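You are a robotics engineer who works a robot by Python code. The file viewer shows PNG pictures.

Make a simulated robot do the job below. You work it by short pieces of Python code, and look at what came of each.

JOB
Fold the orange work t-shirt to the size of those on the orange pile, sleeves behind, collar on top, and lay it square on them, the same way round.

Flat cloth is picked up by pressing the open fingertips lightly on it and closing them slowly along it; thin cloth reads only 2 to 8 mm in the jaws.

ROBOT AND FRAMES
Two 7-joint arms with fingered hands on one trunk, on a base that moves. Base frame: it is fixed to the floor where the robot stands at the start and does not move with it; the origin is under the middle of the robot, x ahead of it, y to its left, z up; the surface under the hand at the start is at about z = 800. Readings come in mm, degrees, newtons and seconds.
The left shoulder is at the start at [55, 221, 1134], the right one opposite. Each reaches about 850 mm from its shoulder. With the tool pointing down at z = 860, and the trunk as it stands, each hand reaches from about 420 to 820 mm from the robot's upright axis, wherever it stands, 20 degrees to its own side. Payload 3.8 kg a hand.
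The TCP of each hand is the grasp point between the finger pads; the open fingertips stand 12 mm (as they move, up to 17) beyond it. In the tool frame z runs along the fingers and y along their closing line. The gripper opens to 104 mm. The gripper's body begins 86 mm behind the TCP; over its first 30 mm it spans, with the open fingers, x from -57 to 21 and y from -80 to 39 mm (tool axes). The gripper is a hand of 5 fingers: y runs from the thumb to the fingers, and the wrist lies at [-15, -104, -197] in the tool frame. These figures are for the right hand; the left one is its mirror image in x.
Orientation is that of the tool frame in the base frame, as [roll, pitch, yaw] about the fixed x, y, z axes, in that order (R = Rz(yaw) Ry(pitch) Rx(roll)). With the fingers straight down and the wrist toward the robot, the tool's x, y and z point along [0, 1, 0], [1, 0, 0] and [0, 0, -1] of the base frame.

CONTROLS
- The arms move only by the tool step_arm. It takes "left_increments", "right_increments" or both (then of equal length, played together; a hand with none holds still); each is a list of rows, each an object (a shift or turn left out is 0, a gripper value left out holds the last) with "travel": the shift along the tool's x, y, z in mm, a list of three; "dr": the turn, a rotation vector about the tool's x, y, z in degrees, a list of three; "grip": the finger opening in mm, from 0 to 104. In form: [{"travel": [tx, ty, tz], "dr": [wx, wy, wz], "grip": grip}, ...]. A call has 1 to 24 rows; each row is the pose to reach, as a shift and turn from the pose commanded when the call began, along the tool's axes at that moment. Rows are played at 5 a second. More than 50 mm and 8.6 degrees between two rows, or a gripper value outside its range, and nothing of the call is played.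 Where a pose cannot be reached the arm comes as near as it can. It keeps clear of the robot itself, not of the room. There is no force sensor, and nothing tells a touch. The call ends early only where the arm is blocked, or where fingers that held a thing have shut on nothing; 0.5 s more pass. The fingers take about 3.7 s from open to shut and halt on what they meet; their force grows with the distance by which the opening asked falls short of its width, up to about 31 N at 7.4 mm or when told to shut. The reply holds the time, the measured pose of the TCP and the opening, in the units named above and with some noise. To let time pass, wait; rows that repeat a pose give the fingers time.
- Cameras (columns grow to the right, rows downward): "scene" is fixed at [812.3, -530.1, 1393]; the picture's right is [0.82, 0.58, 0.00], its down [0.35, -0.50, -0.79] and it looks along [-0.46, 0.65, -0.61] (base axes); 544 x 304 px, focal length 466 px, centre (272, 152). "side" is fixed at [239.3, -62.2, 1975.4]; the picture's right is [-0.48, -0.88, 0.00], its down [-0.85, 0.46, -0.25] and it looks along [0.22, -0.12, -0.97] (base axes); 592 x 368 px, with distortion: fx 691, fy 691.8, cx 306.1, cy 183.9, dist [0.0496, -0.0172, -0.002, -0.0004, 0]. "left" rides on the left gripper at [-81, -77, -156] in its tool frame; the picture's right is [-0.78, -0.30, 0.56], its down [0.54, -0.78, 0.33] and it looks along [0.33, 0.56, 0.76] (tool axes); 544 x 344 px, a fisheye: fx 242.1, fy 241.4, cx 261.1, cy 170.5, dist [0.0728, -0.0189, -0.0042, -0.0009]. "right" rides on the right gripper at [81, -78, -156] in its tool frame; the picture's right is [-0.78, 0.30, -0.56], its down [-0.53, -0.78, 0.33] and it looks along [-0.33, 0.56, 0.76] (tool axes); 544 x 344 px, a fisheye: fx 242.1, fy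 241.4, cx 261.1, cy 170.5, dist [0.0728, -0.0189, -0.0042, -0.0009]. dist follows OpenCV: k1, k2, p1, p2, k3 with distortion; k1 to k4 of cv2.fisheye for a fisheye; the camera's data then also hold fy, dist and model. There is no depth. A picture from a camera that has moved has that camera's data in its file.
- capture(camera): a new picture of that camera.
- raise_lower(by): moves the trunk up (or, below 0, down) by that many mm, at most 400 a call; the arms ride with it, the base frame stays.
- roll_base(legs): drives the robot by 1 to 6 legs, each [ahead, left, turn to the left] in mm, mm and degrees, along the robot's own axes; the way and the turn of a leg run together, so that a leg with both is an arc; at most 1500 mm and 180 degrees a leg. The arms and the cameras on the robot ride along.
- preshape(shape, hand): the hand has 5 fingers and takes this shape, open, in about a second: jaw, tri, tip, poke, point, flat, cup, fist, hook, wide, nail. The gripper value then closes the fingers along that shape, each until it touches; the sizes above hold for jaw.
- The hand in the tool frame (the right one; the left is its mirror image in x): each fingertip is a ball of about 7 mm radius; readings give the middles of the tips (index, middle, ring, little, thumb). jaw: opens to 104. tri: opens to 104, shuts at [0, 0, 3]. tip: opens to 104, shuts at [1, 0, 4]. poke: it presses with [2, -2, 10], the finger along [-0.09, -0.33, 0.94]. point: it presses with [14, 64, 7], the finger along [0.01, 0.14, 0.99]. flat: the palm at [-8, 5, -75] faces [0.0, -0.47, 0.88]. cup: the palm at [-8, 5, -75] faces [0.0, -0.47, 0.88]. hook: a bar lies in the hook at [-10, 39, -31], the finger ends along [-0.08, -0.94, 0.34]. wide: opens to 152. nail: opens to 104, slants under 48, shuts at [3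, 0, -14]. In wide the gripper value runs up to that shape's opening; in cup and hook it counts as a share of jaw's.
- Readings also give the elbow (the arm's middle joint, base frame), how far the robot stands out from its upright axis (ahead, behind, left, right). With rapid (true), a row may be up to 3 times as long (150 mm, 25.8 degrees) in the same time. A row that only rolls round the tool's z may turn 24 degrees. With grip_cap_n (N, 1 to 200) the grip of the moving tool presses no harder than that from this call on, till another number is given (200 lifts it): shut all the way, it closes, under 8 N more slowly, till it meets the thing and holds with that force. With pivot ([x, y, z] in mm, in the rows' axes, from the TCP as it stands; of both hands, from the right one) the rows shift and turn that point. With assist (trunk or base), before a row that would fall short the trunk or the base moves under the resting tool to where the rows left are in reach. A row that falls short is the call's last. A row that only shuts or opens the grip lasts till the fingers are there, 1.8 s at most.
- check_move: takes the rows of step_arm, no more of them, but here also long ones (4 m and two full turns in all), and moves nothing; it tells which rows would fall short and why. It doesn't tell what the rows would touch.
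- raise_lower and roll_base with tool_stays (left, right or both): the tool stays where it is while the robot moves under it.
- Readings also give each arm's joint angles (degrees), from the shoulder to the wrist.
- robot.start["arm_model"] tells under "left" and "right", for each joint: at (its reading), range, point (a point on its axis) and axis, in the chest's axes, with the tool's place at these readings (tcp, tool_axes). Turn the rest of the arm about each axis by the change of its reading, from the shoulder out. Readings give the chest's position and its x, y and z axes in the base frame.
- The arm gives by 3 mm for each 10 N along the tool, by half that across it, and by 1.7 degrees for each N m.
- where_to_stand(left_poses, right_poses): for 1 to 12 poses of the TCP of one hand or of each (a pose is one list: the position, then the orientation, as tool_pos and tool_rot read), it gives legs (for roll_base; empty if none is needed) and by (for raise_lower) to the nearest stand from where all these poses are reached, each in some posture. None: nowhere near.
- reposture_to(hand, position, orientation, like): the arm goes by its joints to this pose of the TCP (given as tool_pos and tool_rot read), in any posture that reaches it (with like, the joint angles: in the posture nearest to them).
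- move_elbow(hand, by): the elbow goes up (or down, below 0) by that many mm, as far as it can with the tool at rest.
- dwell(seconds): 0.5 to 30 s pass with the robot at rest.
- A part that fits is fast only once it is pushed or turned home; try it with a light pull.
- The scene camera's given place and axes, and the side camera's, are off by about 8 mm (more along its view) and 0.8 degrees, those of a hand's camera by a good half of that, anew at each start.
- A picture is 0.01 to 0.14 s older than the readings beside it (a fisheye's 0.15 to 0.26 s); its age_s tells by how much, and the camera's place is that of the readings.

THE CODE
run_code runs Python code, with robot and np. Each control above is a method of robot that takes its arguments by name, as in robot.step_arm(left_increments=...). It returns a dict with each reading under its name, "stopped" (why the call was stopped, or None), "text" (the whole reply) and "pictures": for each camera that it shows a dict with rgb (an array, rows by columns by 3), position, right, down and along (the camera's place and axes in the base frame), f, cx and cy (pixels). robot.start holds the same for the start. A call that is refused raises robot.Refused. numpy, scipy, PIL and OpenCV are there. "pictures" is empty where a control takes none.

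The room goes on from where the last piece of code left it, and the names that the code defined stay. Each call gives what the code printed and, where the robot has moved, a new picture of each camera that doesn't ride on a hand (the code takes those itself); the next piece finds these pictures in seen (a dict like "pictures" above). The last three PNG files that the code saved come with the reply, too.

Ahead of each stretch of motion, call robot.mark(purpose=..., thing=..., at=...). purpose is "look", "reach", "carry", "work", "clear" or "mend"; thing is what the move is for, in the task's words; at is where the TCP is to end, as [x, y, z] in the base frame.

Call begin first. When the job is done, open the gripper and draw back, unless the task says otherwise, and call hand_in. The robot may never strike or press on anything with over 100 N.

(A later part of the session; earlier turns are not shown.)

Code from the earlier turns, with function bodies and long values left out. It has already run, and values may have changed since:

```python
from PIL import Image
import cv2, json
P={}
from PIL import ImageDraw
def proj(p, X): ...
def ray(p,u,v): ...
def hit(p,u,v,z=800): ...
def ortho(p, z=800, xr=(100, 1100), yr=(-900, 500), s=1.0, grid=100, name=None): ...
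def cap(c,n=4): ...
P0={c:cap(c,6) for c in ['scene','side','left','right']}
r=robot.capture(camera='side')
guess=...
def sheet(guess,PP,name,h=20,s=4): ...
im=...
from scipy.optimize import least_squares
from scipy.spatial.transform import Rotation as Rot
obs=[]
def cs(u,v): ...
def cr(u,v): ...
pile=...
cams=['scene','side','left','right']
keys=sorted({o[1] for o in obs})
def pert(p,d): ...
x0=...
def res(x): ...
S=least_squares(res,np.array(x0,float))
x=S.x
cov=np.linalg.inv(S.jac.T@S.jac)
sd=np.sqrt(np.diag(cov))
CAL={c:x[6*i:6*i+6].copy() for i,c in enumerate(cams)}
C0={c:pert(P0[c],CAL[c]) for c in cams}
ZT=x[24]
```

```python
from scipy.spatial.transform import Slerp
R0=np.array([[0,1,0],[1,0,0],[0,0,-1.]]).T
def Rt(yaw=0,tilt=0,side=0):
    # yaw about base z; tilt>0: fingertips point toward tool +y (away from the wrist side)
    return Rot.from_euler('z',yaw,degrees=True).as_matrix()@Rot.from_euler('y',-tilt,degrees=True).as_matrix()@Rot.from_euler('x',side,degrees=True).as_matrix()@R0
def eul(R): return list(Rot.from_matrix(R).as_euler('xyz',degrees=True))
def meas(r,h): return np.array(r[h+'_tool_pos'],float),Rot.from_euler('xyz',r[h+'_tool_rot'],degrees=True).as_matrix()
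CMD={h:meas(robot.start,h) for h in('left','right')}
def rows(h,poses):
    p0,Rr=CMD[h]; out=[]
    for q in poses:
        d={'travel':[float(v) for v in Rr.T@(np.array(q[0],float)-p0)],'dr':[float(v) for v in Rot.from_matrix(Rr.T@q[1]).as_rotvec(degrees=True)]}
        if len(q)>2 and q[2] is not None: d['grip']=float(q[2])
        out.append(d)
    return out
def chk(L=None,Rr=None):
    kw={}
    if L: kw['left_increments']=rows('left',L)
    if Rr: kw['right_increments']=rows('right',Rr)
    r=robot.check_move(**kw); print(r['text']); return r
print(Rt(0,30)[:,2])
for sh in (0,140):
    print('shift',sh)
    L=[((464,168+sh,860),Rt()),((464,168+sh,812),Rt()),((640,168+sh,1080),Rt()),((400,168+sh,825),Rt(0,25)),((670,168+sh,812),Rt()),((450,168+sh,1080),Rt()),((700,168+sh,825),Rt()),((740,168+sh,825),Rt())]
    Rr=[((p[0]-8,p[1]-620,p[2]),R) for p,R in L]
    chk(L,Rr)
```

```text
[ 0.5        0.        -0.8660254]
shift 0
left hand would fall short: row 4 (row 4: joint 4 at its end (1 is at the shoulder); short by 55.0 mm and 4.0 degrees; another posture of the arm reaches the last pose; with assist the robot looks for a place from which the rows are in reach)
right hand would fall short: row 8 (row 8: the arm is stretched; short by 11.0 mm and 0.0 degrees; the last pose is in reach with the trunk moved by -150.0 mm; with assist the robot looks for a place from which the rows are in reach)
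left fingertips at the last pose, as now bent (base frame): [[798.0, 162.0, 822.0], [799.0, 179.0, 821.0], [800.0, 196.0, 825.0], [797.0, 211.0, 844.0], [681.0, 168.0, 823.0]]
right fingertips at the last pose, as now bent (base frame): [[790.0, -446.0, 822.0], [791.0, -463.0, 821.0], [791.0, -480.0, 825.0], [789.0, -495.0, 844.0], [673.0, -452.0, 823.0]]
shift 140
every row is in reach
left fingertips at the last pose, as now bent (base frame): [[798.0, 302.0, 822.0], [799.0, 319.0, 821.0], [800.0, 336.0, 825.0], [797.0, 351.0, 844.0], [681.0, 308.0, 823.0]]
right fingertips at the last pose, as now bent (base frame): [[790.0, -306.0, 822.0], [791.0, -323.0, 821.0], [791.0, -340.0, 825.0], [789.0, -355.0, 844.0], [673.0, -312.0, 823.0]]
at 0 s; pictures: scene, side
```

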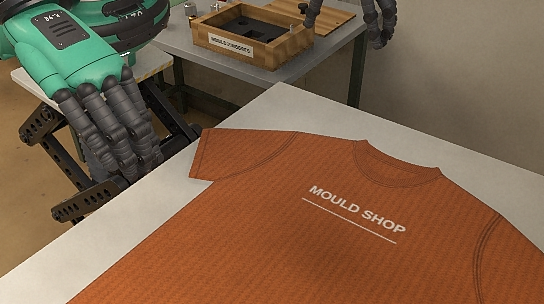

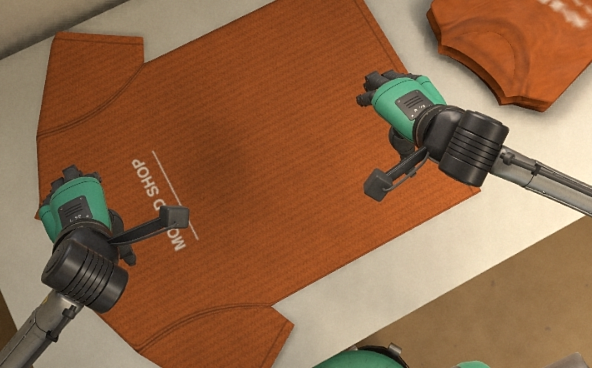

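```python
def chk2(h,poses):
    r=robot.check_move(**{h+'_increments':rows(h,poses)}); return r['text'].split('\n')[0]
for xn,xf in((430,630),(470,670),(510,710)):
  for yaw in (60,90):
    print(xn,xf,yaw)
    print(' Lfar',chk2('left',[((xf,12,900),Rt(-yaw)),((xf,12,815),Rt(-yaw)),((xf,12,1220),Rt(-yaw))]))
    print(' Rnear',chk2('right',[((xn,12,900),Rt(yaw)),((xn,12,815),Rt(yaw)),((xn,12,1220),Rt(yaw))]))
    print(' Lnear',chk2('left',[((xn,12,900),Rt(-yaw)),((xn,12,815),Rt(-yaw)),((xn,12,1220),Rt(-yaw))]))
    print(' Rfar',chk2('right',[((xf,12,900),Rt(yaw)),((xf,12,815),Rt(yaw)),((xf,12,1220),Rt(yaw))]))
```

```text
430 630 60
 Lfar every row is in reach
 Rnear right hand would fall short: row 2, 3 (row 2: joint 1, 2 at its end (1 is at the shoulder); short by 7.0 mm and 0.0 degrees; the last pose is in reach with the trunk moved by 50.0 mm; with assist the robot looks for a place from which the rows are in reach)
 Lnear every row is in reach
 Rfar right hand would fall short: row 1, 2, 3 (row 1: joint 1, 2 at its end (1 is at the shoulder); short by 72.0 mm and 11.0 degrees; another posture of the arm reaches the last pose; with assist the robot looks for a place from which the rows are in reach)
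430 630 90
 Lfar left hand would fall short: row 3 (row 3: the arm is stretched; short by 111.0 mm and 0.0 degrees; no clear posture reaches the last pose from here; it does with the base 100.0 mm ahead and 0.0 to the left; it does with the tool turned by [0.0, -30.0, 0.0] degrees about the base axes; with assist the robot looks for a place from which the rows are in reach)
 Rnear right hand would fall short: row 2, 3 (row 2: joint 1, 2 at its end (1 is at the shoulder); short by 33.0 mm and 0.0 degrees; the last pose is in reach with the trunk moved by 50.0 mm; with assist the robot looks for a place from which the rows are in reach)
 Lnear every row is in reach
 Rfar right hand would fall short: row 1, 2, 3 (row 1: joint 1, 2 at its end (1 is at the shoulder); short by 91.0 mm and 19.0 degrees; no clear posture reaches the last pose from here; it does with the base 100.0 mm ahead and 0.0 to the left and the trunk moved by 150.0; it does with the tool turned by [21.0, -21.0, 0.0] degrees about the base axes; with assist the robot looks for a place from which the rows are in reach)
470 670 60
 Lfar left hand would fall short: row 3 (row 3: the arm is stretched; short by 72.0 mm and 0.0 degrees; no clear posture reaches the last pose from here; it does with the base 100.0 mm ahead and 0.0 to the left; it does with the tool turned by [15.0, -26.0, 0.0] degrees about the base axes; with assist the robot looks for a place from which the rows are in reach)
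 Rnear right hand would fall short: row 2, 3 (row 2: joint 1, 2 at its end (1 is at the shoulder); short by 33.0 mm and 0.0 degrees; another posture of the arm reaches the last pose; with assist the robot looks for a place from which the rows are in reach)
 Lnear every row is in reach
 Rfar right hand would fall short: row 1, 2, 3 (row 1: joint 1, 2 at its end (1 is at the shoulder); short by 100.0 mm and 13.0 degrees; no clear posture reaches the last pose from here; it does with the base 100.0 mm ahead and 0.0 to the left; it does with the tool turned by [26.0, -15.0, 0.0] degrees about the base axes; with assist the robot looks for a place from which the rows are in reach)
470 670 90
 Lfar left hand would fall short: row 1, 2, 3 (row 1: the arm is stretched; short by 13.0 mm and 4.0 degrees; no clear posture reaches the last pose from here; it does with the base 200.0 mm ahead and 0.0 to the left; with assist the robot looks for a place from which the rows are in reach)
 Rnear right hand would fall short: row 2, 3 (row 2: joint 1, 2 at its end (1 is at the shoulder); short by 86.0 mm and 0.0 degrees; the last pose is in reach with the trunk moved by 50.0 mm; with assist the robot looks for a place from which the rows are in reach)
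 Lnear every row is in reach
 Rfar right hand would fall short: row 1, 2, 3 (row 1: joint 1, 2 at its end (1 is at the shoulder); short by 117.0 mm and 24.0 degrees; no clear posture reaches the last pose from here; it does with the base 141.0 mm ahead and 141.0 to the left; with assist the robot looks for a place from which the rows are in reach)
510 710 60
 Lfar left hand would fall short: row 1, 2, 3 (row 1: the arm is stretched; short by 4.0 mm and 1.0 degrees; no clear posture reaches the last pose from here; it does with the base 100.0 mm ahead and 0.0 to the left and the trunk moved by 150.0; with assist the robot looks for a place from which the rows are in reach)
 Rnear right hand would fall short: row 2, 3 (row 2: joint 1, 2 at its end (1 is at the shoulder); short by 81.0 mm and 0.0 degrees; another posture of the arm reaches the last pose; with assist the robot looks for a place from which the rows are in reach)
 Lnear every row is in reach
 Rfar right hand would fall short: row 1, 2, 3 (row 1: joint 1, 2 at its end (1 is at the shoulder); short by 129.0 mm and 17.0 degrees; no clear posture reaches the last pose from here; it does with the base 200.0 mm ahead and 0.0 to the left; with assist the robot looks for a place from which the rows are in reach)
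510 710 90
 Lfar left hand would fall short: row 1, 2, 3 (row 1: the arm is stretched; short by 43.0 mm and 13.0 degrees; no clear posture reaches the last pose from here; it does with the base 200.0 mm ahead and 0.0 to the left; with assist the robot looks for a place from which the rows are in reach)
 Rnear right hand would fall short: row 1, 2, 3 (row 1: joint 1, 2 at its end (1 is at the shoulder); short by 22.0 mm and 5.0 degrees; another posture of the arm reaches the last pose; with assist the robot looks for a place from which the rows are in reach)
 Lnear every row is in reach
 Rfar right hand would fall short: row 1, 2, 3 (row 1: joint 1, 2 at its end (1 is at the shoulder); short by 145.0 mm and 28.0 degrees; no clear posture reaches the last pose from here; it does with the base 200.0 mm ahead and 0.0 to the left; with assist the robot looks for a place from which the rows are in reach)
at 0 s; pictures: scene, side
```

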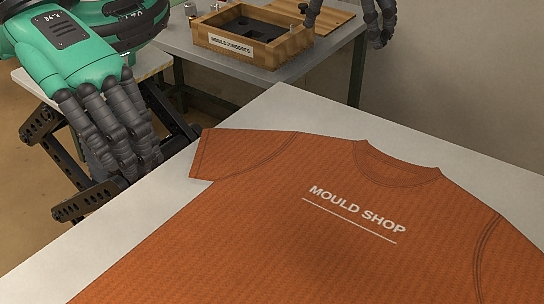

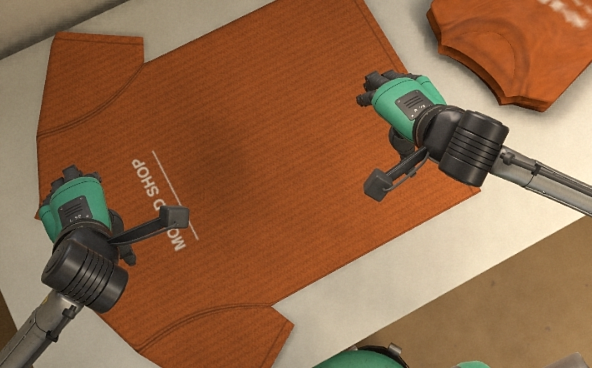

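```python
AM=robot.start['arm_model']
def fk(h,q,chest=None,pts=False):
    m=AM[h]; R=np.eye(3); t=np.zeros(3); PP=[]
    for i in range(7):
        a=np.array(m['axis'][i]); a=a/np.linalg.norm(a); p=np.array(m['point'][i])
        PP.append(R@p+t)
        Ri=Rot.from_rotvec(a*np.radians(q[i]-m['at'][i])).as_matrix()
        t=R@(p-Ri@p)+t; R=R@Ri
    cp,cR=chest if chest is not None else CH
    pos=cR@(R@np.array(m['tcp'])+t)+cp; Rr=cR@R@np.array(m['tool_axes']).T
    if pts: return pos,Rr,np.array([cR@p+cp for p in PP])
    return pos,Rr
CH=(np.array(robot.start['chest position']),np.array(robot.start['chest axes']).T)
for h in('left','right'):
    p,R,PP=fk(h,AM[h]['at'],pts=True); print(p.round(1),np.round(eul(R),1)); print(PP.round(0))
def ik(h,pos,R,q0,chest=None,wm=0.02):
    rg=np.array(AM[h]['range']); mid=rg.mean(1); hw=(rg[:,1]-rg[:,0])/2
    def f(q):
        p,Rr=fk(h,q,chest)
        return np.r_[p-pos,5*Rot.from_matrix(R.T@Rr).as_rotvec(degrees=True),wm*(q-q0),3*((q-mid)/hw)**5]
    S=least_squares(f,np.clip(q0,rg[:,0]+2.1,rg[:,1]-2.1),bounds=(rg[:,0]+2,rg[:,1]-2),max_nfev=60)
    return S.x,np.linalg.norm(S.fun[:3]),np.linalg.norm(S.fun[3:6])/5
def Rl(yaw,lean,ang=0,tilt=0):
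    # hand yawed by yaw relative to a frame turned by ang, then leaned so the fingers point along that frame's +x
    return Rot.from_euler('z',ang,degrees=True).as_matrix()@Rot.from_euler('y',-lean,degrees=True).as_matrix()@Rt(yaw,tilt)
e1=np.array([.94,.34,0]); 
for by in(-750,-820,-890):
  for lean in(20,30):
    ch=(CH[0]+[0,by,0],CH[1]); print('base',by,'lean',lean)
    for h,sg,q0 in(('left',1,[60,30,-40,80,60,-70,0]),('right',-1,[60,30,-40,80,60,-70,0])):
        q=np.array(q0,float); out=[]
        for t in(0,.5,1):
            M=(1-t)*np.array([524,-563,1225])+t*np.array([643,-893,875])
            q,e,a=ik(h,M+sg*90*e1,Rl(-90*sg,lean,20),q,ch); out.append((round(e),round(a),q.round(0).astype(int).tolist()))
        print(' ',h,out)
```

```text
[ 520.4   69.4 1102.3] [179.7   0.2  89.7]
[[  55.  152. 1134.]
 [  55.  221. 1134.]
 [ 126.  272. 1140.]
 [ 306.  368. 1168.]
 [ 360.  284. 1214.]
 [ 415.   86. 1299.]
 [ 448.   85. 1255.]]
[ 448.1 -301.2 1094.9] [ 1.798e+02 -1.000e-01  9.020e+01]
[[  55. -152. 1134.]
 [  55. -221. 1134.]
 [  51. -304. 1161.]
 [  72. -496. 1236.]
 [ 169. -453. 1263.]
 [ 343. -317. 1292.]
 [ 376. -317. 1248.]]
base -750 lean 20
  left [(0, 0, [110, 38, -54, 66, 92, -92, -45]), (0, 0, [96, 24, -66, 69, 81, -69, -35]), (15, 2, [90, -18, -73, 11, 84, -45, -55])]
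  right [(0, 0, [112, 2, -55, 73, 99, -86, -38]), (0, 0, [89, 35, -60, 98, 102, -77, -55]), (0, 0, [70, 49, -60, 85, 106, -73, -91])]
base -750 lean 30
  left [(0, 0, [104, 42, -49, 78, 85, -88, -44]), (0, 0, [91, 27, -62, 79, 69, -67, -32]), (1, 0, [88, -15, -77, 19, 74, -39, -47])]
  right [(0, 0, [108, 5, -53, 84, 91, -82, -37]), (0, 0, [83, 38, -55, 107, 94, -72, -57]), (0, 0, [60, 53, -50, 92, 103, -66, -96])]
base -820 lean 20
  left [(0, 0, [112, 43, -55, 60, 95, -95, -54]), (0, 0, [95, 33, -65, 71, 86, -70, -41]), (0, 0, [88, -5, -73, 24, 85, -49, -55])]
  right [(0, 0, [119, -9, -61, 58, 103, -81, -42]), (0, 0, [95, 25, -67, 92, 100, -72, -51]), (0, 0, [74, 43, -66, 86, 103, -68, -84])]
base -820 lean 30
  left [(0, 0, [104, 47, -48, 74, 88, -90, -53]), (0, 0, [89, 36, -59, 82, 74, -67, -39]), (0, 0, [83, 4, -71, 45, 64, -44, -40])]
  right [(0, 0, [114, -5, -59, 71, 92, -76, -39]), (0, 0, [90, 29, -64, 102, 91, -67, -51]), (0, 0, [67, 48, -60, 94, 99, -59, -87])]
base -890 lean 20
  left [(0, 0, [115, 45, -58, 50, 96, -98, -65]), (0, 0, [95, 40, -65, 71, 92, -71, -49]), (0, 0, [86, 10, -72, 41, 84, -51, -53])]
  right [(5, 1, [135, -21, -88, 37, 136, -70, -53]), (0, 0, [111, 16, -87, 84, 114, -58, -52]), (0, 0, [86, 37, -84, 85, 109, -57, -79])]
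base -890 lean 30
  left [(0, 0, [106, 51, -48, 66, 91, -92, -63]), (0, 0, [88, 44, -57, 82, 80, -67, -47]), (0, 0, [80, 15, -68, 56, 65, -47, -44])]
  right [(0, 0, [125, -17, -70, 52, 104, -68, -44]), (0, 0, [101, 20, -77, 94, 95, -57, -47]), (0, 0, [78, 41, -76, 93, 99, -51, -79])]
at 0 s; pictures: none, as the robot has not moved
```

```python
LAST={}
def show(r):
    global LAST; LAST=r
    print('t',r['time_s'],'stopped',r['stopped'],'base',r['robot x, y, heading'],'chest',r['chest position'])
    for h in('left','right'):
        print(h,r[h+'_tool_pos'],r[h+'_tool_rot'],'gap',r[h+'_finger_gap'],'err',(np.array(r[h+'_tool_pos'])-CMD[h][0]).round(1),'q',r[h+'_joint angles'],'elb',r[h+'_elbow'])
        print('   tips',r[h+'_fingertips'])
def go(L=None,Rr=None,quiet=False,**kw):
    if L: kw['left_increments']=rows('left',L)
    if Rr: kw['right_increments']=rows('right',Rr)
    r=robot.step_arm(**kw)
    for h,q in(('left',L),('right',Rr)):
        if q: CMD[h]=(np.array(q[-1][0],float),q[-1][1])
    if r['stopped'] or 'short' in r['text']: print(r['text'])
    if not quiet: show(r)
    return r
def ease(n):
    t=np.arange(1,n+1)/n; return 0.35*t+0.65*(0.5-0.5*np.cos(np.pi*t))
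def bez(pts,s):
    pts=[np.array(p,float) for p in pts]
    while len(pts)>1: pts=[(1-s)*a+s*b for a,b in zip(pts[:-1],pts[1:])]
    return pts[0]
def path(h,ctrl,R1,n,g=None,start=None,ss=None):
    p0,Ra=start if start is not None else CMD[h]
    pts=[p0]+list(ctrl); u=np.linspace(0,1,200); B=np.array([bez(pts,s) for s in u])
    Lc=np.r_[0,np.cumsum(np.linalg.norm(np.diff(B,axis=0),axis=1))]+u*1e-6
    sl=Slerp([0,1],Rot.from_matrix([Ra,R1])); out=[]
    for s in (ease(n) if ss is None else ss):
        s=min(s,1.0)
        out.append((bez(pts,np.interp(s*Lc[-1],Lc,u)),sl(s).as_matrix(),g))
    return out
def steps(h,Q):
    a=[CMD[h]]+list(Q)
    return max(np.linalg.norm(np.array(x[0])-np.array(y[0])) for x,y in zip(a[:-1],a[1:])), max(np.degrees(Rot.from_matrix(x[1].T@y[1]).magnitude()) for x,y in zip(a[:-1],a[1:]))
def resync(r):
    for h in('left','right'): CMD[h]=meas(r,h)
robot.mark(purpose='reach',thing='orange work t-shirt, near fold line',at=[464,160,835])
r=robot.roll_base(legs=[[0,-140,0]]); resync(r); show(r)
L=path('left',[(470,150,980),(464,160,838)],Rt(),11,62)
Rr=path('right',[(455,-445,960),(455.5,-445,838)],Rt(),11,62)
print(steps('left',L),steps('right',Rr)); chk(L,Rr)
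```

```text
t 2.0 stopped None base [4.4, -137.8, 0.1] chest [15.6, -138.9, 1139.7]
left [521.0, -68.8, 1101.9] [179.8, 0.3, 89.7] gap 103.6 err [0. 0. 0.] q [104.3, 35.4, -68.2, 106.5, 66.1, -98.5, 64.2] elb [306.0, 229.0, 1167.9]
   tips [[-5.9, 58.4, 2.9], [10.9, 59.2, 4.0], [27.8, 59.8, 0.4], [43.3, 56.6, -18.6], [0.1, -59.4, 1.6]]
right [448.6, -439.7, 1094.6] [179.8, -0.1, 90.3] gap 103.6 err [0. 0. 0.] q [15.2, 108.3, 16.3, 124.5, 94.7, -68.1, 41.0] elb [73.0, -634.9, 1235.9]
   tips [[5.9, 58.4, 3.1], [-10.5, 59.5, 4.9], [-29.0, 59.0, -0.1], [-42.4, 56.6, -18.8], [-0.5, -58.8, 2.2]]
(np.float64(45.779515991093085), np.float64(0.0582708730996422)) (np.float64(31.924056222267772), np.float64(0.04649992091294044))
every row is in reach
left fingertips at the last pose, as now bent (base frame): [[522.0, 154.0, 836.0], [523.0, 171.0, 835.0], [524.0, 188.0, 839.0], [521.0, 203.0, 858.0], [405.0, 160.0, 837.0]]
right fingertips at the last pose, as now bent (base frame): [[514.0, -439.0, 835.0], [515.0, -456.0, 834.0], [515.0, -473.0, 838.0], [513.0, -488.0, 857.0], [397.0, -445.0, 836.0]]
at 2 s; pictures: scene, side
```

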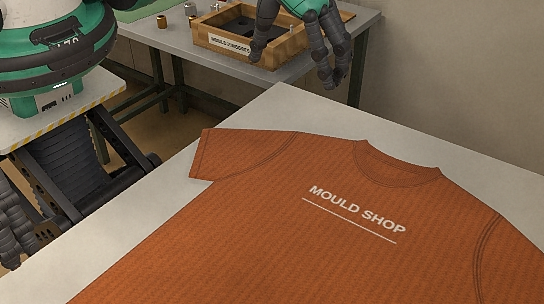

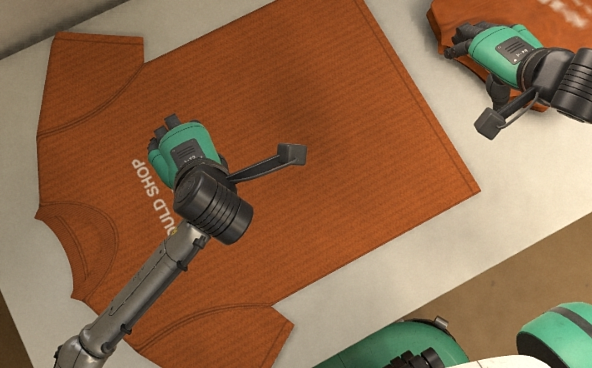

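```python
P1={c:cap(c,5) for c in ['side','left','right']}
def big(p,name,s=2,gain=1.0):
    im=Image.fromarray(np.clip(p['rgb']*gain,0,255).astype(np.uint8)); im.resize((int(im.width*s),int(im.height*s)),Image.BICUBIC).save(name)
big(P1['right'],'r1.png',2,1.4)
r=go(L,Rr)
P2={c:cap(c,4) for c in ['scene','left','right']}
big(P2['left'],'l2.png'); big(P2['right'],'r2.png',2,1.4)
```

```text
t 5.3 stopped None base [4.4, -137.7, 0.1] chest [15.2, -139.2, 1140.0]
left [463.4, 159.5, 837.9] [179.7, 0.0, 90.2] gap 62.2 err [-0.6 -0.5 -0.1] q [68.3, 84.8, -77.1, 126.7, 45.8, -53.0, 56.8] elb [105.1, 370.1, 1112.0]
   tips [[-6.0, 37.8, 3.6], [10.8, 38.1, 3.3], [27.2, 39.2, -0.7], [41.9, 39.4, -11.8], [0.0, -39.3, 3.1]]
right [456.4, -445.6, 838.2] [179.9, -0.2, 89.8] gap 61.4 err [ 0.9 -0.6  0.2] q [7.0, 79.8, -13.0, 127.6, 45.7, -57.4, 49.0] elb [81.9, -647.1, 1075.0]
   tips [[5.5, 37.7, 3.9], [-10.8, 36.6, 3.9], [-26.3, 39.1, 0.3], [-42.6, 40.0, -12.3], [0.2, -38.0, 3.7]]
at 5 s; pictures: scene, side, r1.png, l2.png, r2.png
```

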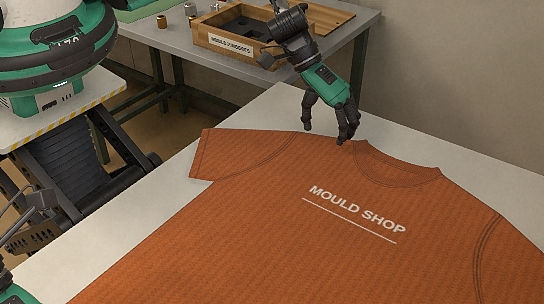

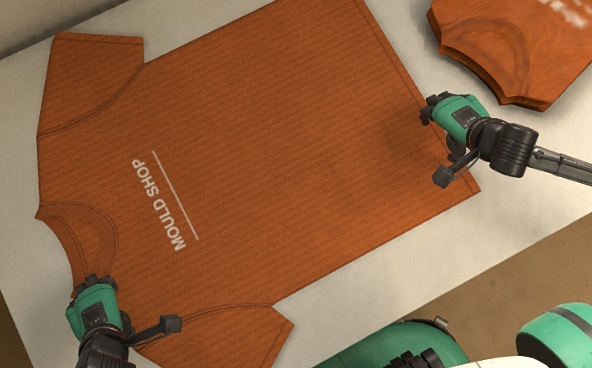

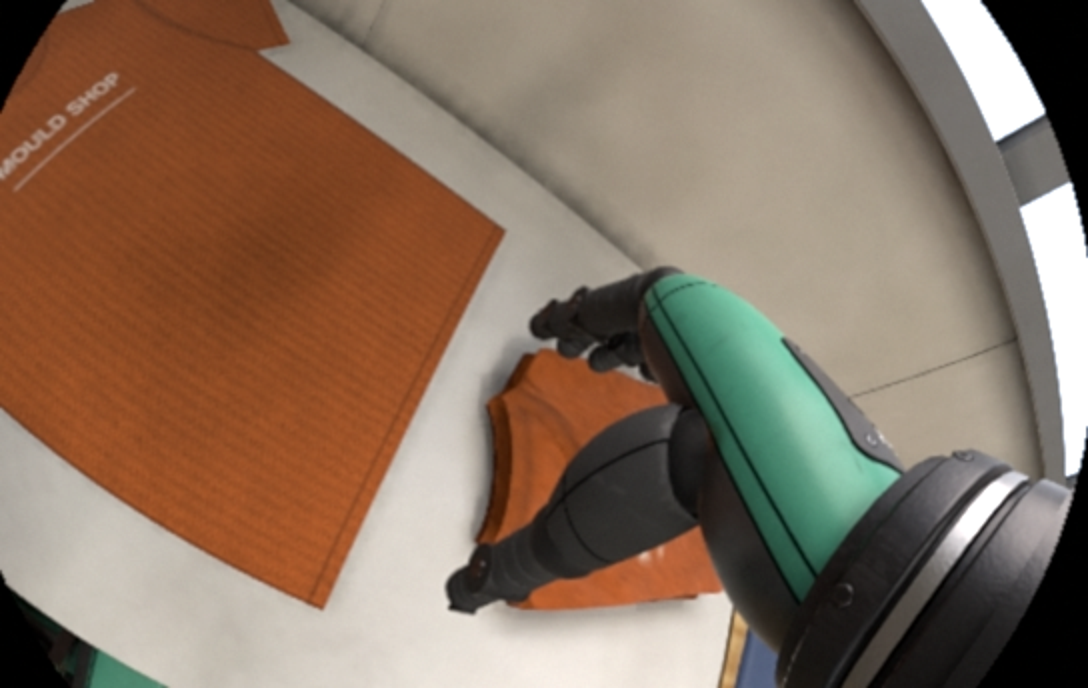

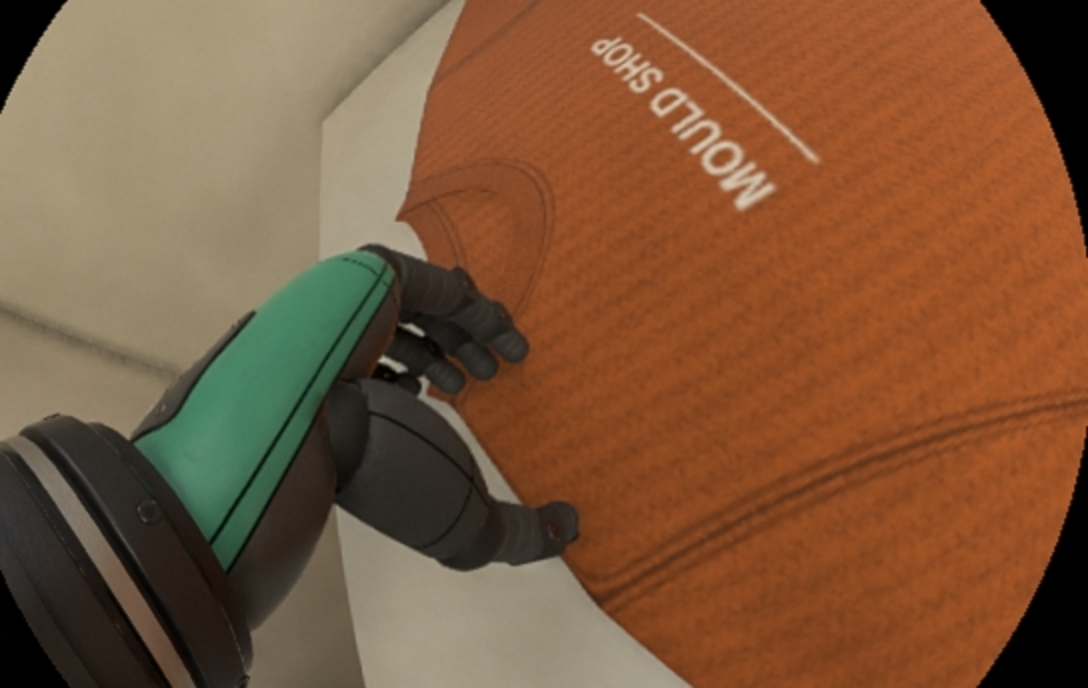

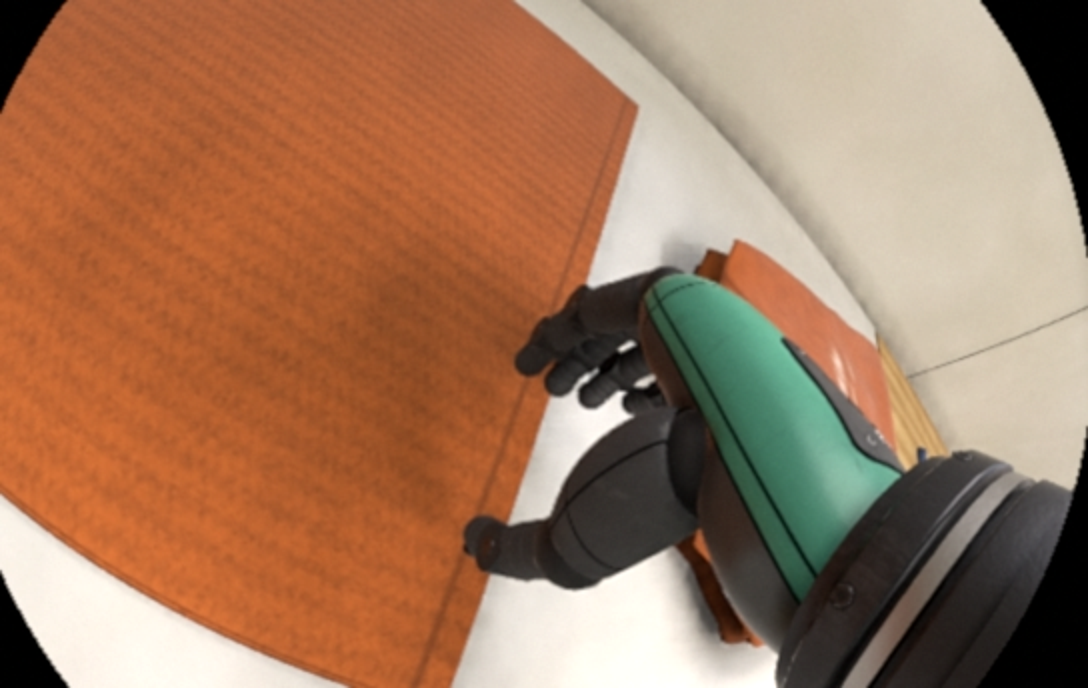

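```python
def crop(p,box,s,gain=1.0):
    im=Image.fromarray(np.clip(p['rgb']*gain,0,255).astype(np.uint8)).crop(box); return im.resize((im.width*s,im.height*s),Image.BICUBIC)
crop(P1['right'],(230,160,390,320),6,1.4).save('a.png')
crop(P2['right'],(310,100,490,330),5,1.3).save('b.png')
W=Image.new('RGB',(1500,900))
W.paste(ortho(P2['left'],z=803,xr=(350,750),yr=(-50,300),s=2,grid=50),(0,0))
W.paste(ortho(P2['right'],z=803,xr=(350,800),yr=(-650,-250),s=2,grid=50,),(700,0))
W.save('c.png')
```

```text
at 5 s; pictures: a.png, b.png, c.png
```

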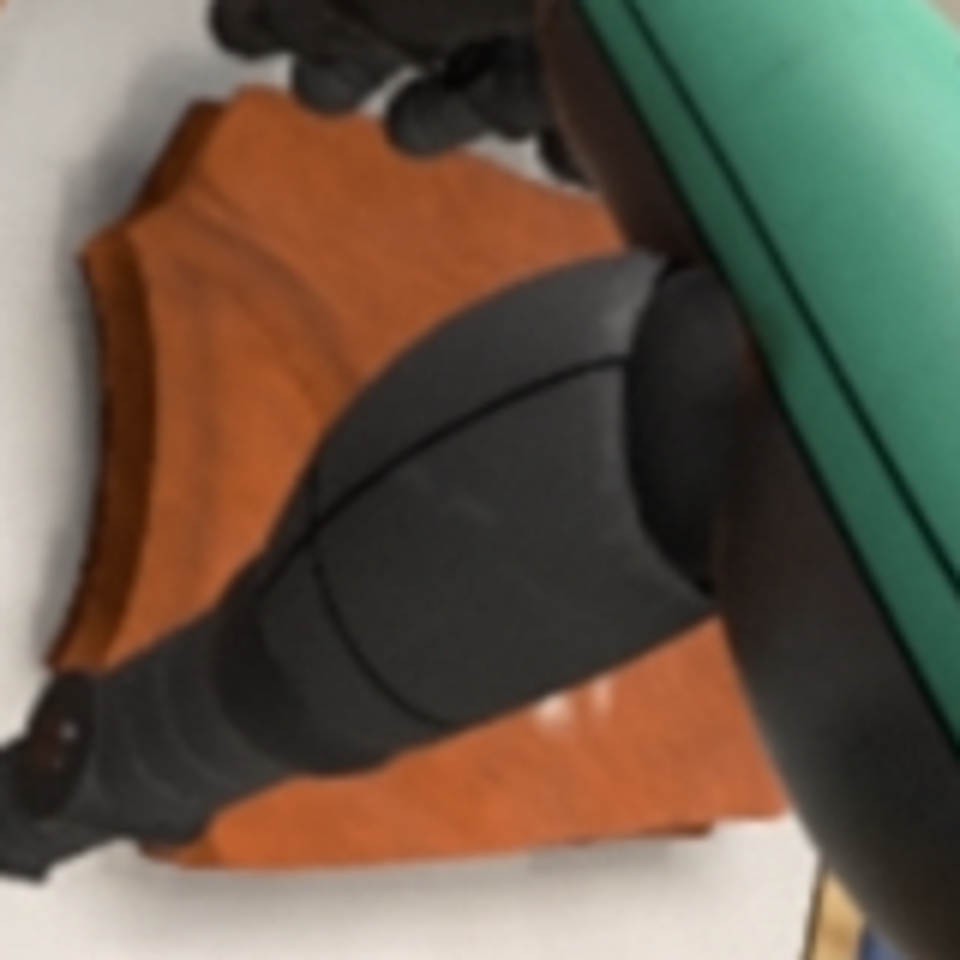

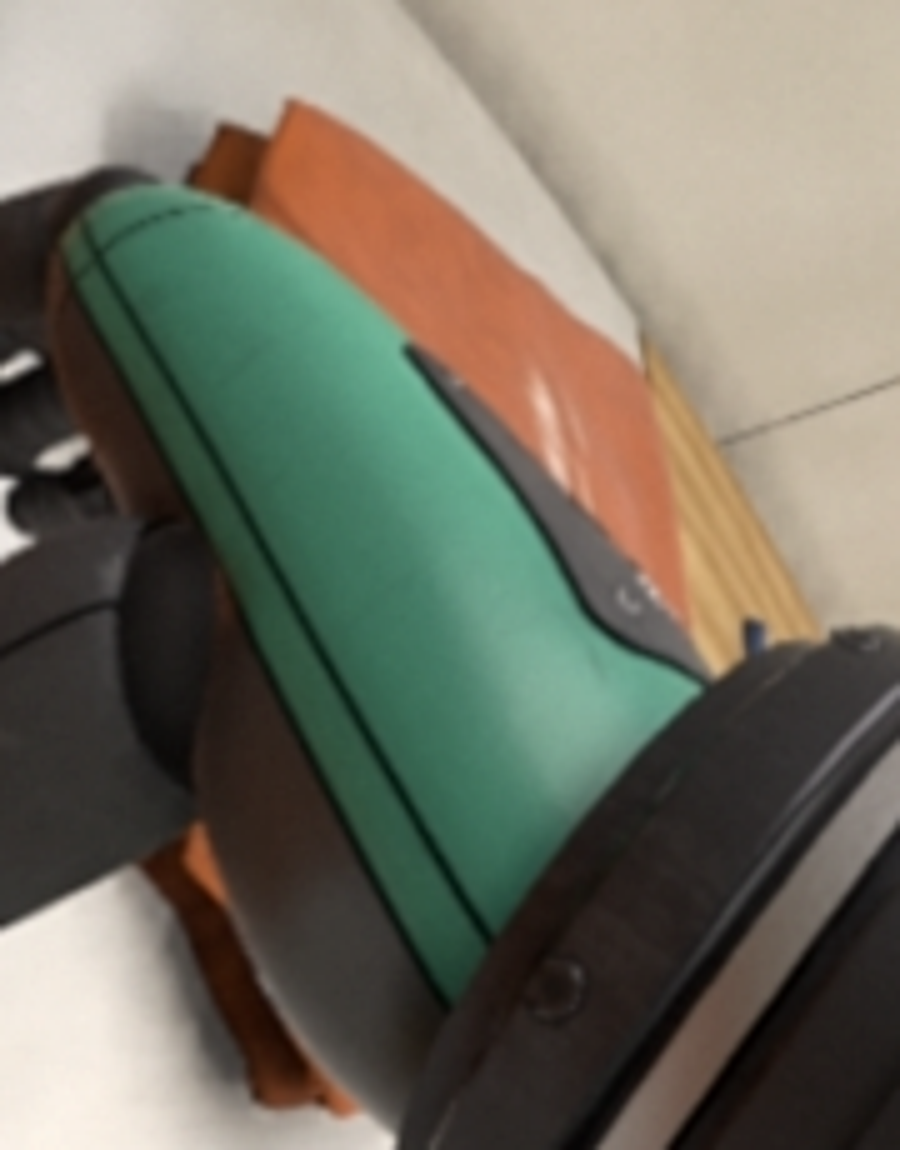

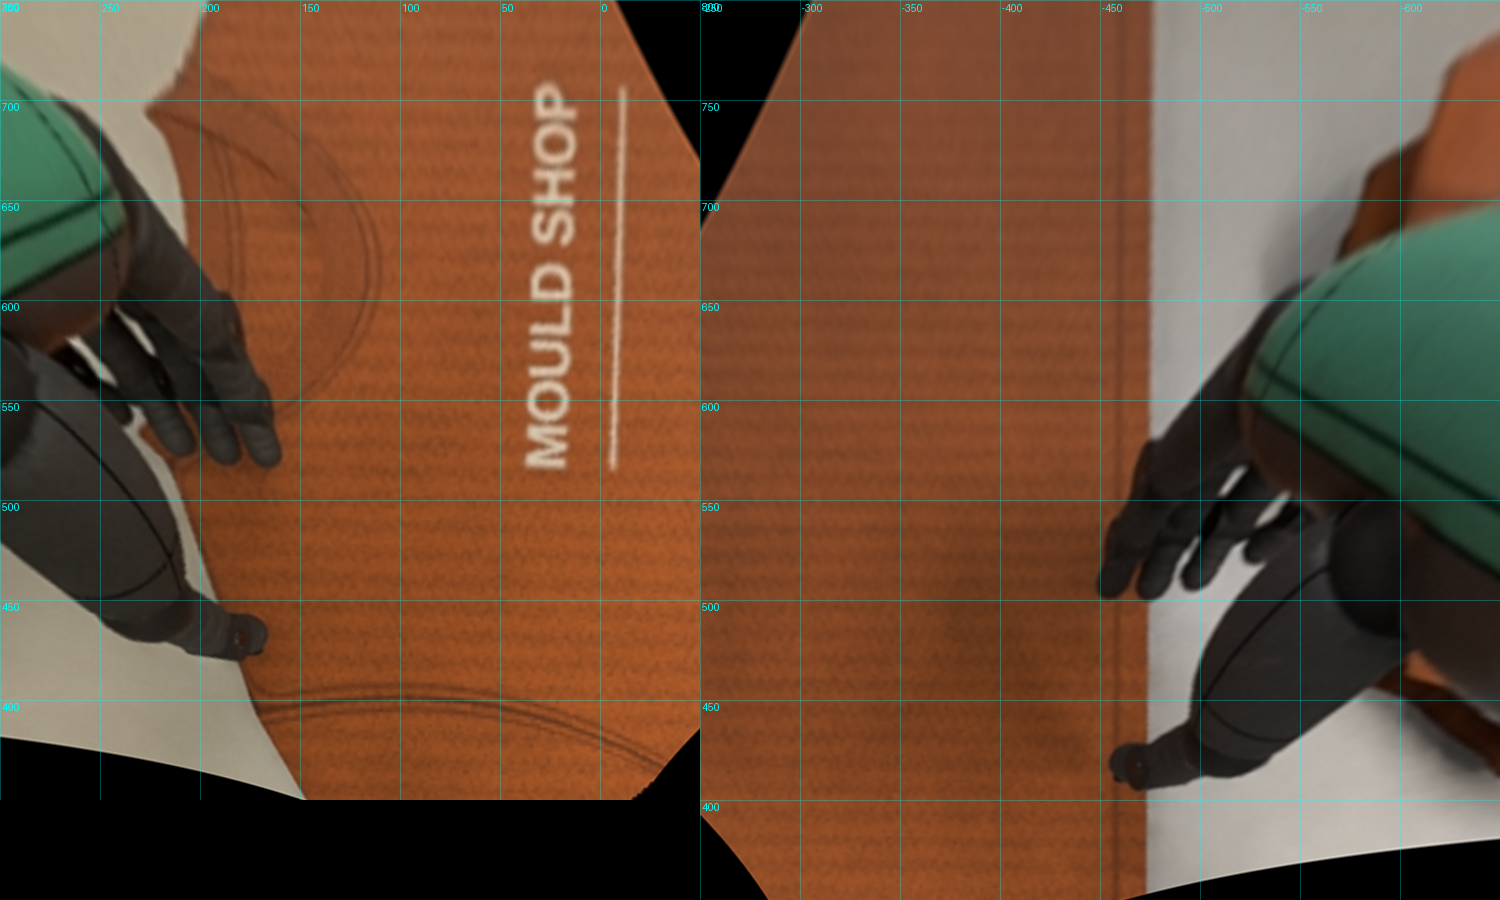

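```python
V={'scene':('scene',P0['scene']),'side':('side',P0['side']),'left':('left',P0['left']),'right':('right',P0['right']),'r1':('right',P1['right']),'l2':('left',P2['left']),'r2':('right',P2['right'])}
OBS=list(obs)
def c_(o,s): return lambda u,v: np.array([o[0]+(u+0.5)/s-0.5,o[1]+(v+0.5)/s-0.5])
h2=c_((0,0),2); ca=c_((230,160),6); cb=c_((310,100),5)
OBS+=[('r1','fh',h2(505,232),.7),('r1','nh',h2(323,609),.7),('r1','fa',h2(258,51),.7),('r1','fsl',h2(289,42),.7),('r1','lf',h2(134,89),.7),('r1','ln',h2(15,190),.7),
('l2','lf',h2(638,14),.7),('l2','ln',h2(818,161),.7),('l2','cf',h2(397,219),.7),('r2','fh',h2(638,105),.7),
('r1','Ptsf',ca(243,88),1),('r1','Plsf',ca(195,105),1),('r1','Plcn',ca(48,662),1),('r1','Plcf',ca(82,255),1),('side','Plcf',cs(232,318),1),('r1','Ptcf',ca(128,232),1),('side','Ptcf',cs(252,265),1),('r1','PM',ca(550,715),1.2),('r1','Ptsn',ca(222,866),1.5),
('r2','Ptsf',cb(290,98),1),('r2','Plsf',cb(222,124),1),('r2','Plsn',cb(255,1100),1),('r2','Ptsn',cb(345,1115),1.5)]
def camR(p): return np.array([p['right'],p['down'],p['along']]).T
def mount(p,d):
    q=dict(p); M=camR(p); q['position']=p['position']+M@d[:3]; M=M@Rot.from_rotvec(np.radians(d[3:6])).as_matrix()
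    q['right'],q['down'],q['along']=M.T; return q
def BA(V,OBS,flat=lambda k:k[0]!='P',zprior=(802,8),verbose=True):
    vs=list(V); hv=[v for v in vs if V[v][0] in('left','right')]
    keys=sorted({o[1] for o in OBS}); n0=24+6*len(hv)
    x0=[0]*n0+[803]
    for k in keys:
        o=[o for o in OBS if o[1]==k][0]; x0+=list(hit(V[o[0]][1],*o[2],z=803 if flat(k) else 835))
    def cams_(x):
        C={}
        for v in vs:
            i=cams.index(V[v][0]); q=mount(V[v][1],x[6*i:6*i+6])
            if v in hv: j=24+6*hv.index(v); q=pert(q,x[j:j+6])
            C[v]=q
        return C
    def res(x):
        C=cams_(x); r=[]
        for i in range(4):
            s=(6,0.55) if i<2 else (3.5,0.35)
            r+=list(x[6*i:6*i+3]/s[0])+list(x[6*i+3:6*i+6]/s[1])
        for j in range(24,n0,6): r+=list(x[j:j+3]/1.5)+list(x[j+3:j+6]/0.25)
        r.append((x[n0]-zprior[0])/zprior[1])
        X={k:x[n0+1+3*j:n0+4+3*j] for j,k in enumerate(keys)}
        for k in keys:
            if flat(k): r.append((X[k][2]-x[n0])/(3 if k in('fsl','nsl') else 0.5))
        for c,k,uv,s in OBS: r+=list((proj(C[c],X[k])-uv)/s)
        return np.array(r)
    S=least_squares(res,np.array(x0,float)); x=S.x; sd=np.sqrt(np.diag(np.linalg.pinv(S.jac.T@S.jac)))
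    X={k:x[n0+1+3*j:n0+4+3*j] for j,k in enumerate(keys)}
    if verbose:
        print('cost',S.cost,'z',x[n0],sd[n0])
        for i,c in enumerate(cams): print(c,x[6*i:6*i+6].round(2))
        for j,k in enumerate(keys): print(k,X[k].round(1),sd[n0+1+3*j:n0+4+3*j].round(1))
    return {c:x[6*i:6*i+6] for i,c in enumerate(cams)},cams_(x),X,x[n0]
MC,CV,X,ZT=BA(V,OBS)
print('w',np.linalg.norm((X['Ptsf']-X['Ptsn'])[:2]),np.linalg.norm((X['Plsf']-X['Plsn'])[:2]))
print(hit(CV['r1'],*ca(790,815),z=X['Ptsn'][2]),hit(CV['r1'],*ca(712,832),z=X['Plsn'][2]),hit(CV['r2'],*cb(642,365),z=X['Ptsn'][2]))
```

```text
cost 17.27070197536067 z 806.2081039087923 3.2270285949564994
scene [ 2.23  3.33  3.18 -0.53  0.21  0.46]
side [-0.19  1.31 -2.18 -0.15  0.2   0.53]
left [ 2.91  2.51  2.19 -0.41 -0.38 -0.09]
right [ 3.35 -2.3  -2.16 -0.14  0.04  0.24]
PM [ 505.5 -767.6  857.8] [4.4 7.7 8.4]
Plcf [ 598.8 -541.9  810.5] [ 7.1  7.4 16.3]
Plcn [ 461.8 -589.1  799.4] [ 4.1  7.4 12.5]
Plsf [ 664.4 -552.2  836.9] [4.2 3.9 4.2]
Plsn [ 411.7 -642.2  813.4] [3.4 5.3 5.4]
Ptcf [ 601.8 -544.2  838.3] [ 6.6  6.8 14.1]
Ptcn [ 460.7 -587.2  841.8] [ 4.1  7.1 10.7]
Ptsf [ 667.7 -558.8  857.9] [4.1 3.8 4. ]
Ptsn [ 413.3 -658.2  832. ] [3.4 5.2 5.3]
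cf [678.3 224.7 806.2] [3.4 3.6 3.3]
cn [524.4 226.2 806.2] [3.6 4.5 3.3]
fa [844.9 -64.6 806.2] [3.7 3.2 3.3]
fh [ 835.4 -477.8  806.3] [4.3 3.7 3.3]
fsl [890.8 -84.3 809. ] [4.1 3.3 3.9]
lf [688.3  -3.7 806.2] [3.1 3.  3.2]
ln [ 5.071e+02 -8.000e-01  8.063e+02] [2.7 2.8 3.2]
na [348.7 -56.9 806.1] [2.8 2.7 3.3]
nh [ 343.  -470.2  806.2] [3.  3.3 3.3]
nsl [301.4 -75.8 806.9] [2.8 2.8 3.6]
w 273.0611145031244 268.2773767182215
[ 515.06572977 -974.16483541  831.95513552] [ 498.58396033 -939.71465061  813.3518873 ] [ 835.87179258 -944.62896198  831.95513552]
at 5 s; pictures: none, as the robot has not moved
```

```python
robot.mark(purpose='reach',thing='orange work t-shirt, near fold line',at=[464,160,813])
zs=[828,820,815,813]
r=go([((464.5,160,z),Rt(),62) for z in zs],[((455.5,-444,z),Rt(),62) for z in zs])
big(cap('left',2),'l.png'); big(cap('right',2),'r.png',2,1.3)
```

```text
t 6.6 stopped None base [4.4, -137.7, 0.1] chest [14.4, -139.8, 1140.2]
left [464.5, 159.2, 816.5] [179.5, -0.1, 90.1] gap 61.8 err [ 0.  -0.8  3.5] q [66.0, 83.4, -78.3, 124.9, 41.9, -50.8, 58.8] elb [110.0, 369.1, 1105.0]
   tips [[-6.0, 37.8, 3.6], [10.6, 37.9, 3.1], [27.2, 39.2, -0.7], [41.9, 39.4, -11.8], [0.0, -39.3, 3.1]]
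right [455.3, -444.9, 813.6] [179.8, -0.2, 89.8] gap 61.4 err [-0.2 -0.9  0.6] q [6.4, 76.4, -15.6, 126.0, 41.3, -56.4, 48.7] elb [80.0, -641.9, 1057.0]
   tips [[5.5, 37.7, 3.9], [-10.8, 36.6, 3.9], [-26.3, 39.1, 0.3], [-42.6, 40.0, -12.3], [0.2, -38.0, 3.7]]
at 7 s; pictures: scene, side, l.png, r.png
```

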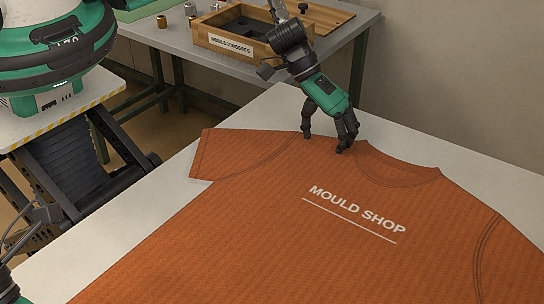

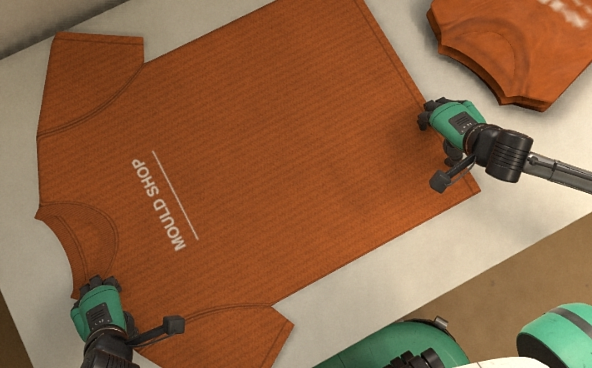

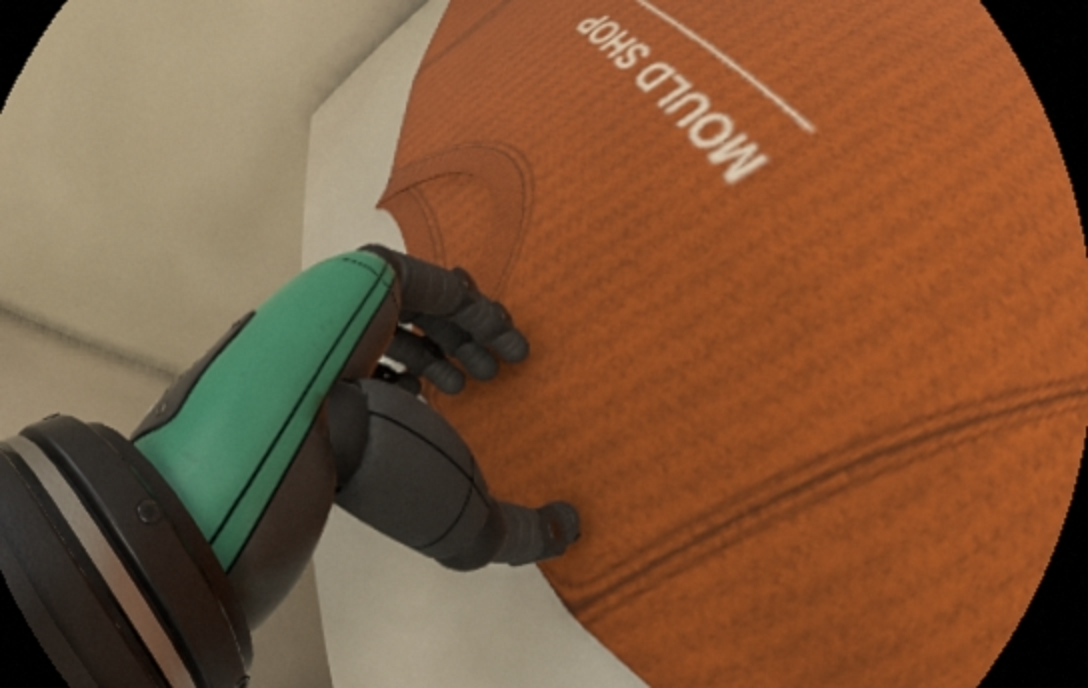

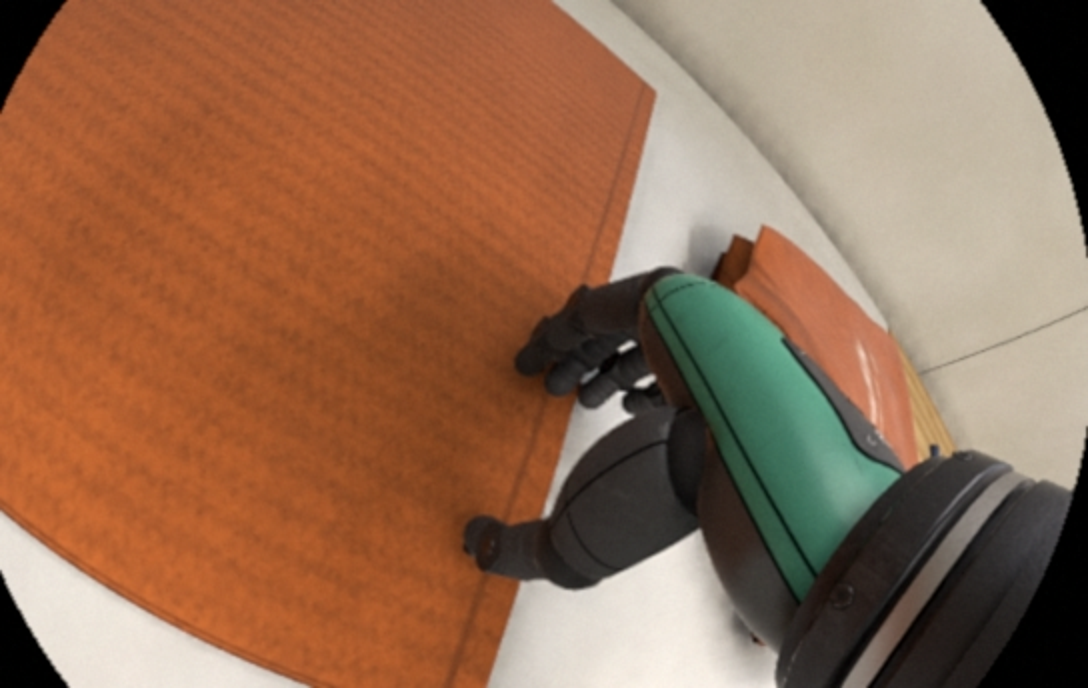

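```python
r=go([((464.5,160,814),Rt(),62)],[((455.5,-444,810.5),Rt(),62)])
if r['right_tool_pos'][2]-810.5>1.5:
    gs=list(np.linspace(56,0,12))+[0]
    r=go([((464.5,160,814),Rt(),g) for g in gs],[((455.5,-444,810.5),Rt(),g) for g in gs])
big(cap('left',2),'l.png'); big(cap('right',2),'r.png',2,1.3)
```

```text
t 7.3 stopped None base [4.5, -137.7, 0.1] chest [14.4, -139.5, 1140.1]
left [464.4, 159.5, 816.8] [179.5, -0.2, 90.1] gap 61.0 err [-0.1 -0.5  2.8] q [66.0, 83.4, -78.3, 125.0, 42.0, -50.9, 58.7] elb [110.0, 369.1, 1105.0]
   tips [[-6.0, 37.8, 3.6], [11.3, 37.6, 3.5], [27.2, 39.2, -0.7], [41.9, 39.4, -11.8], [0.0, -39.3, 3.1]]
right [455.7, -445.0, 812.7] [179.6, -0.2, 89.8] gap 61.4 err [ 0.2 -1.   2.2] q [6.1, 76.4, -15.6, 126.0, 40.8, -56.0, 48.9] elb [80.0, -641.9, 1057.0]
   tips [[5.5, 37.7, 3.9], [-10.8, 36.6, 3.9], [-26.3, 39.1, 0.3], [-42.6, 40.0, -12.3], [0.2, -38.0, 3.7]]
t 13.6 stopped None base [4.4, -137.6, 0.1] chest [14.5, -139.4, 1140.1]
left [464.2, 159.7, 816.8] [179.8, -0.1, 90.2] gap 6.3 err [-0.3 -0.3  2.8] q [66.1, 83.3, -78.2, 124.8, 42.5, -51.0, 58.4] elb [110.0, 369.1, 1105.0]
   tips [[-8.8, 12.2, 4.4], [11.8, 11.5, 4.1], [28.1, 7.1, 0.9], [42.1, 8.8, -12.5], [-1.8, -3.1, -0.2]]
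right [455.5, -444.8, 812.2] [179.7, -0.2, 89.9] gap 9.6 err [ 0.  -0.8  1.7] q [6.3, 76.2, -15.7, 125.9, 41.0, -56.2, 48.6] elb [79.9, -641.9, 1056.0]
   tips [[1.1, 13.3, 3.2], [-10.9, 11.5, 2.6], [-28.0, 7.9, 0.1], [-43.3, 9.7, -12.2], [0.0, -3.5, 0.6]]
at 14 s; pictures: scene, side, l.png, r.png
```

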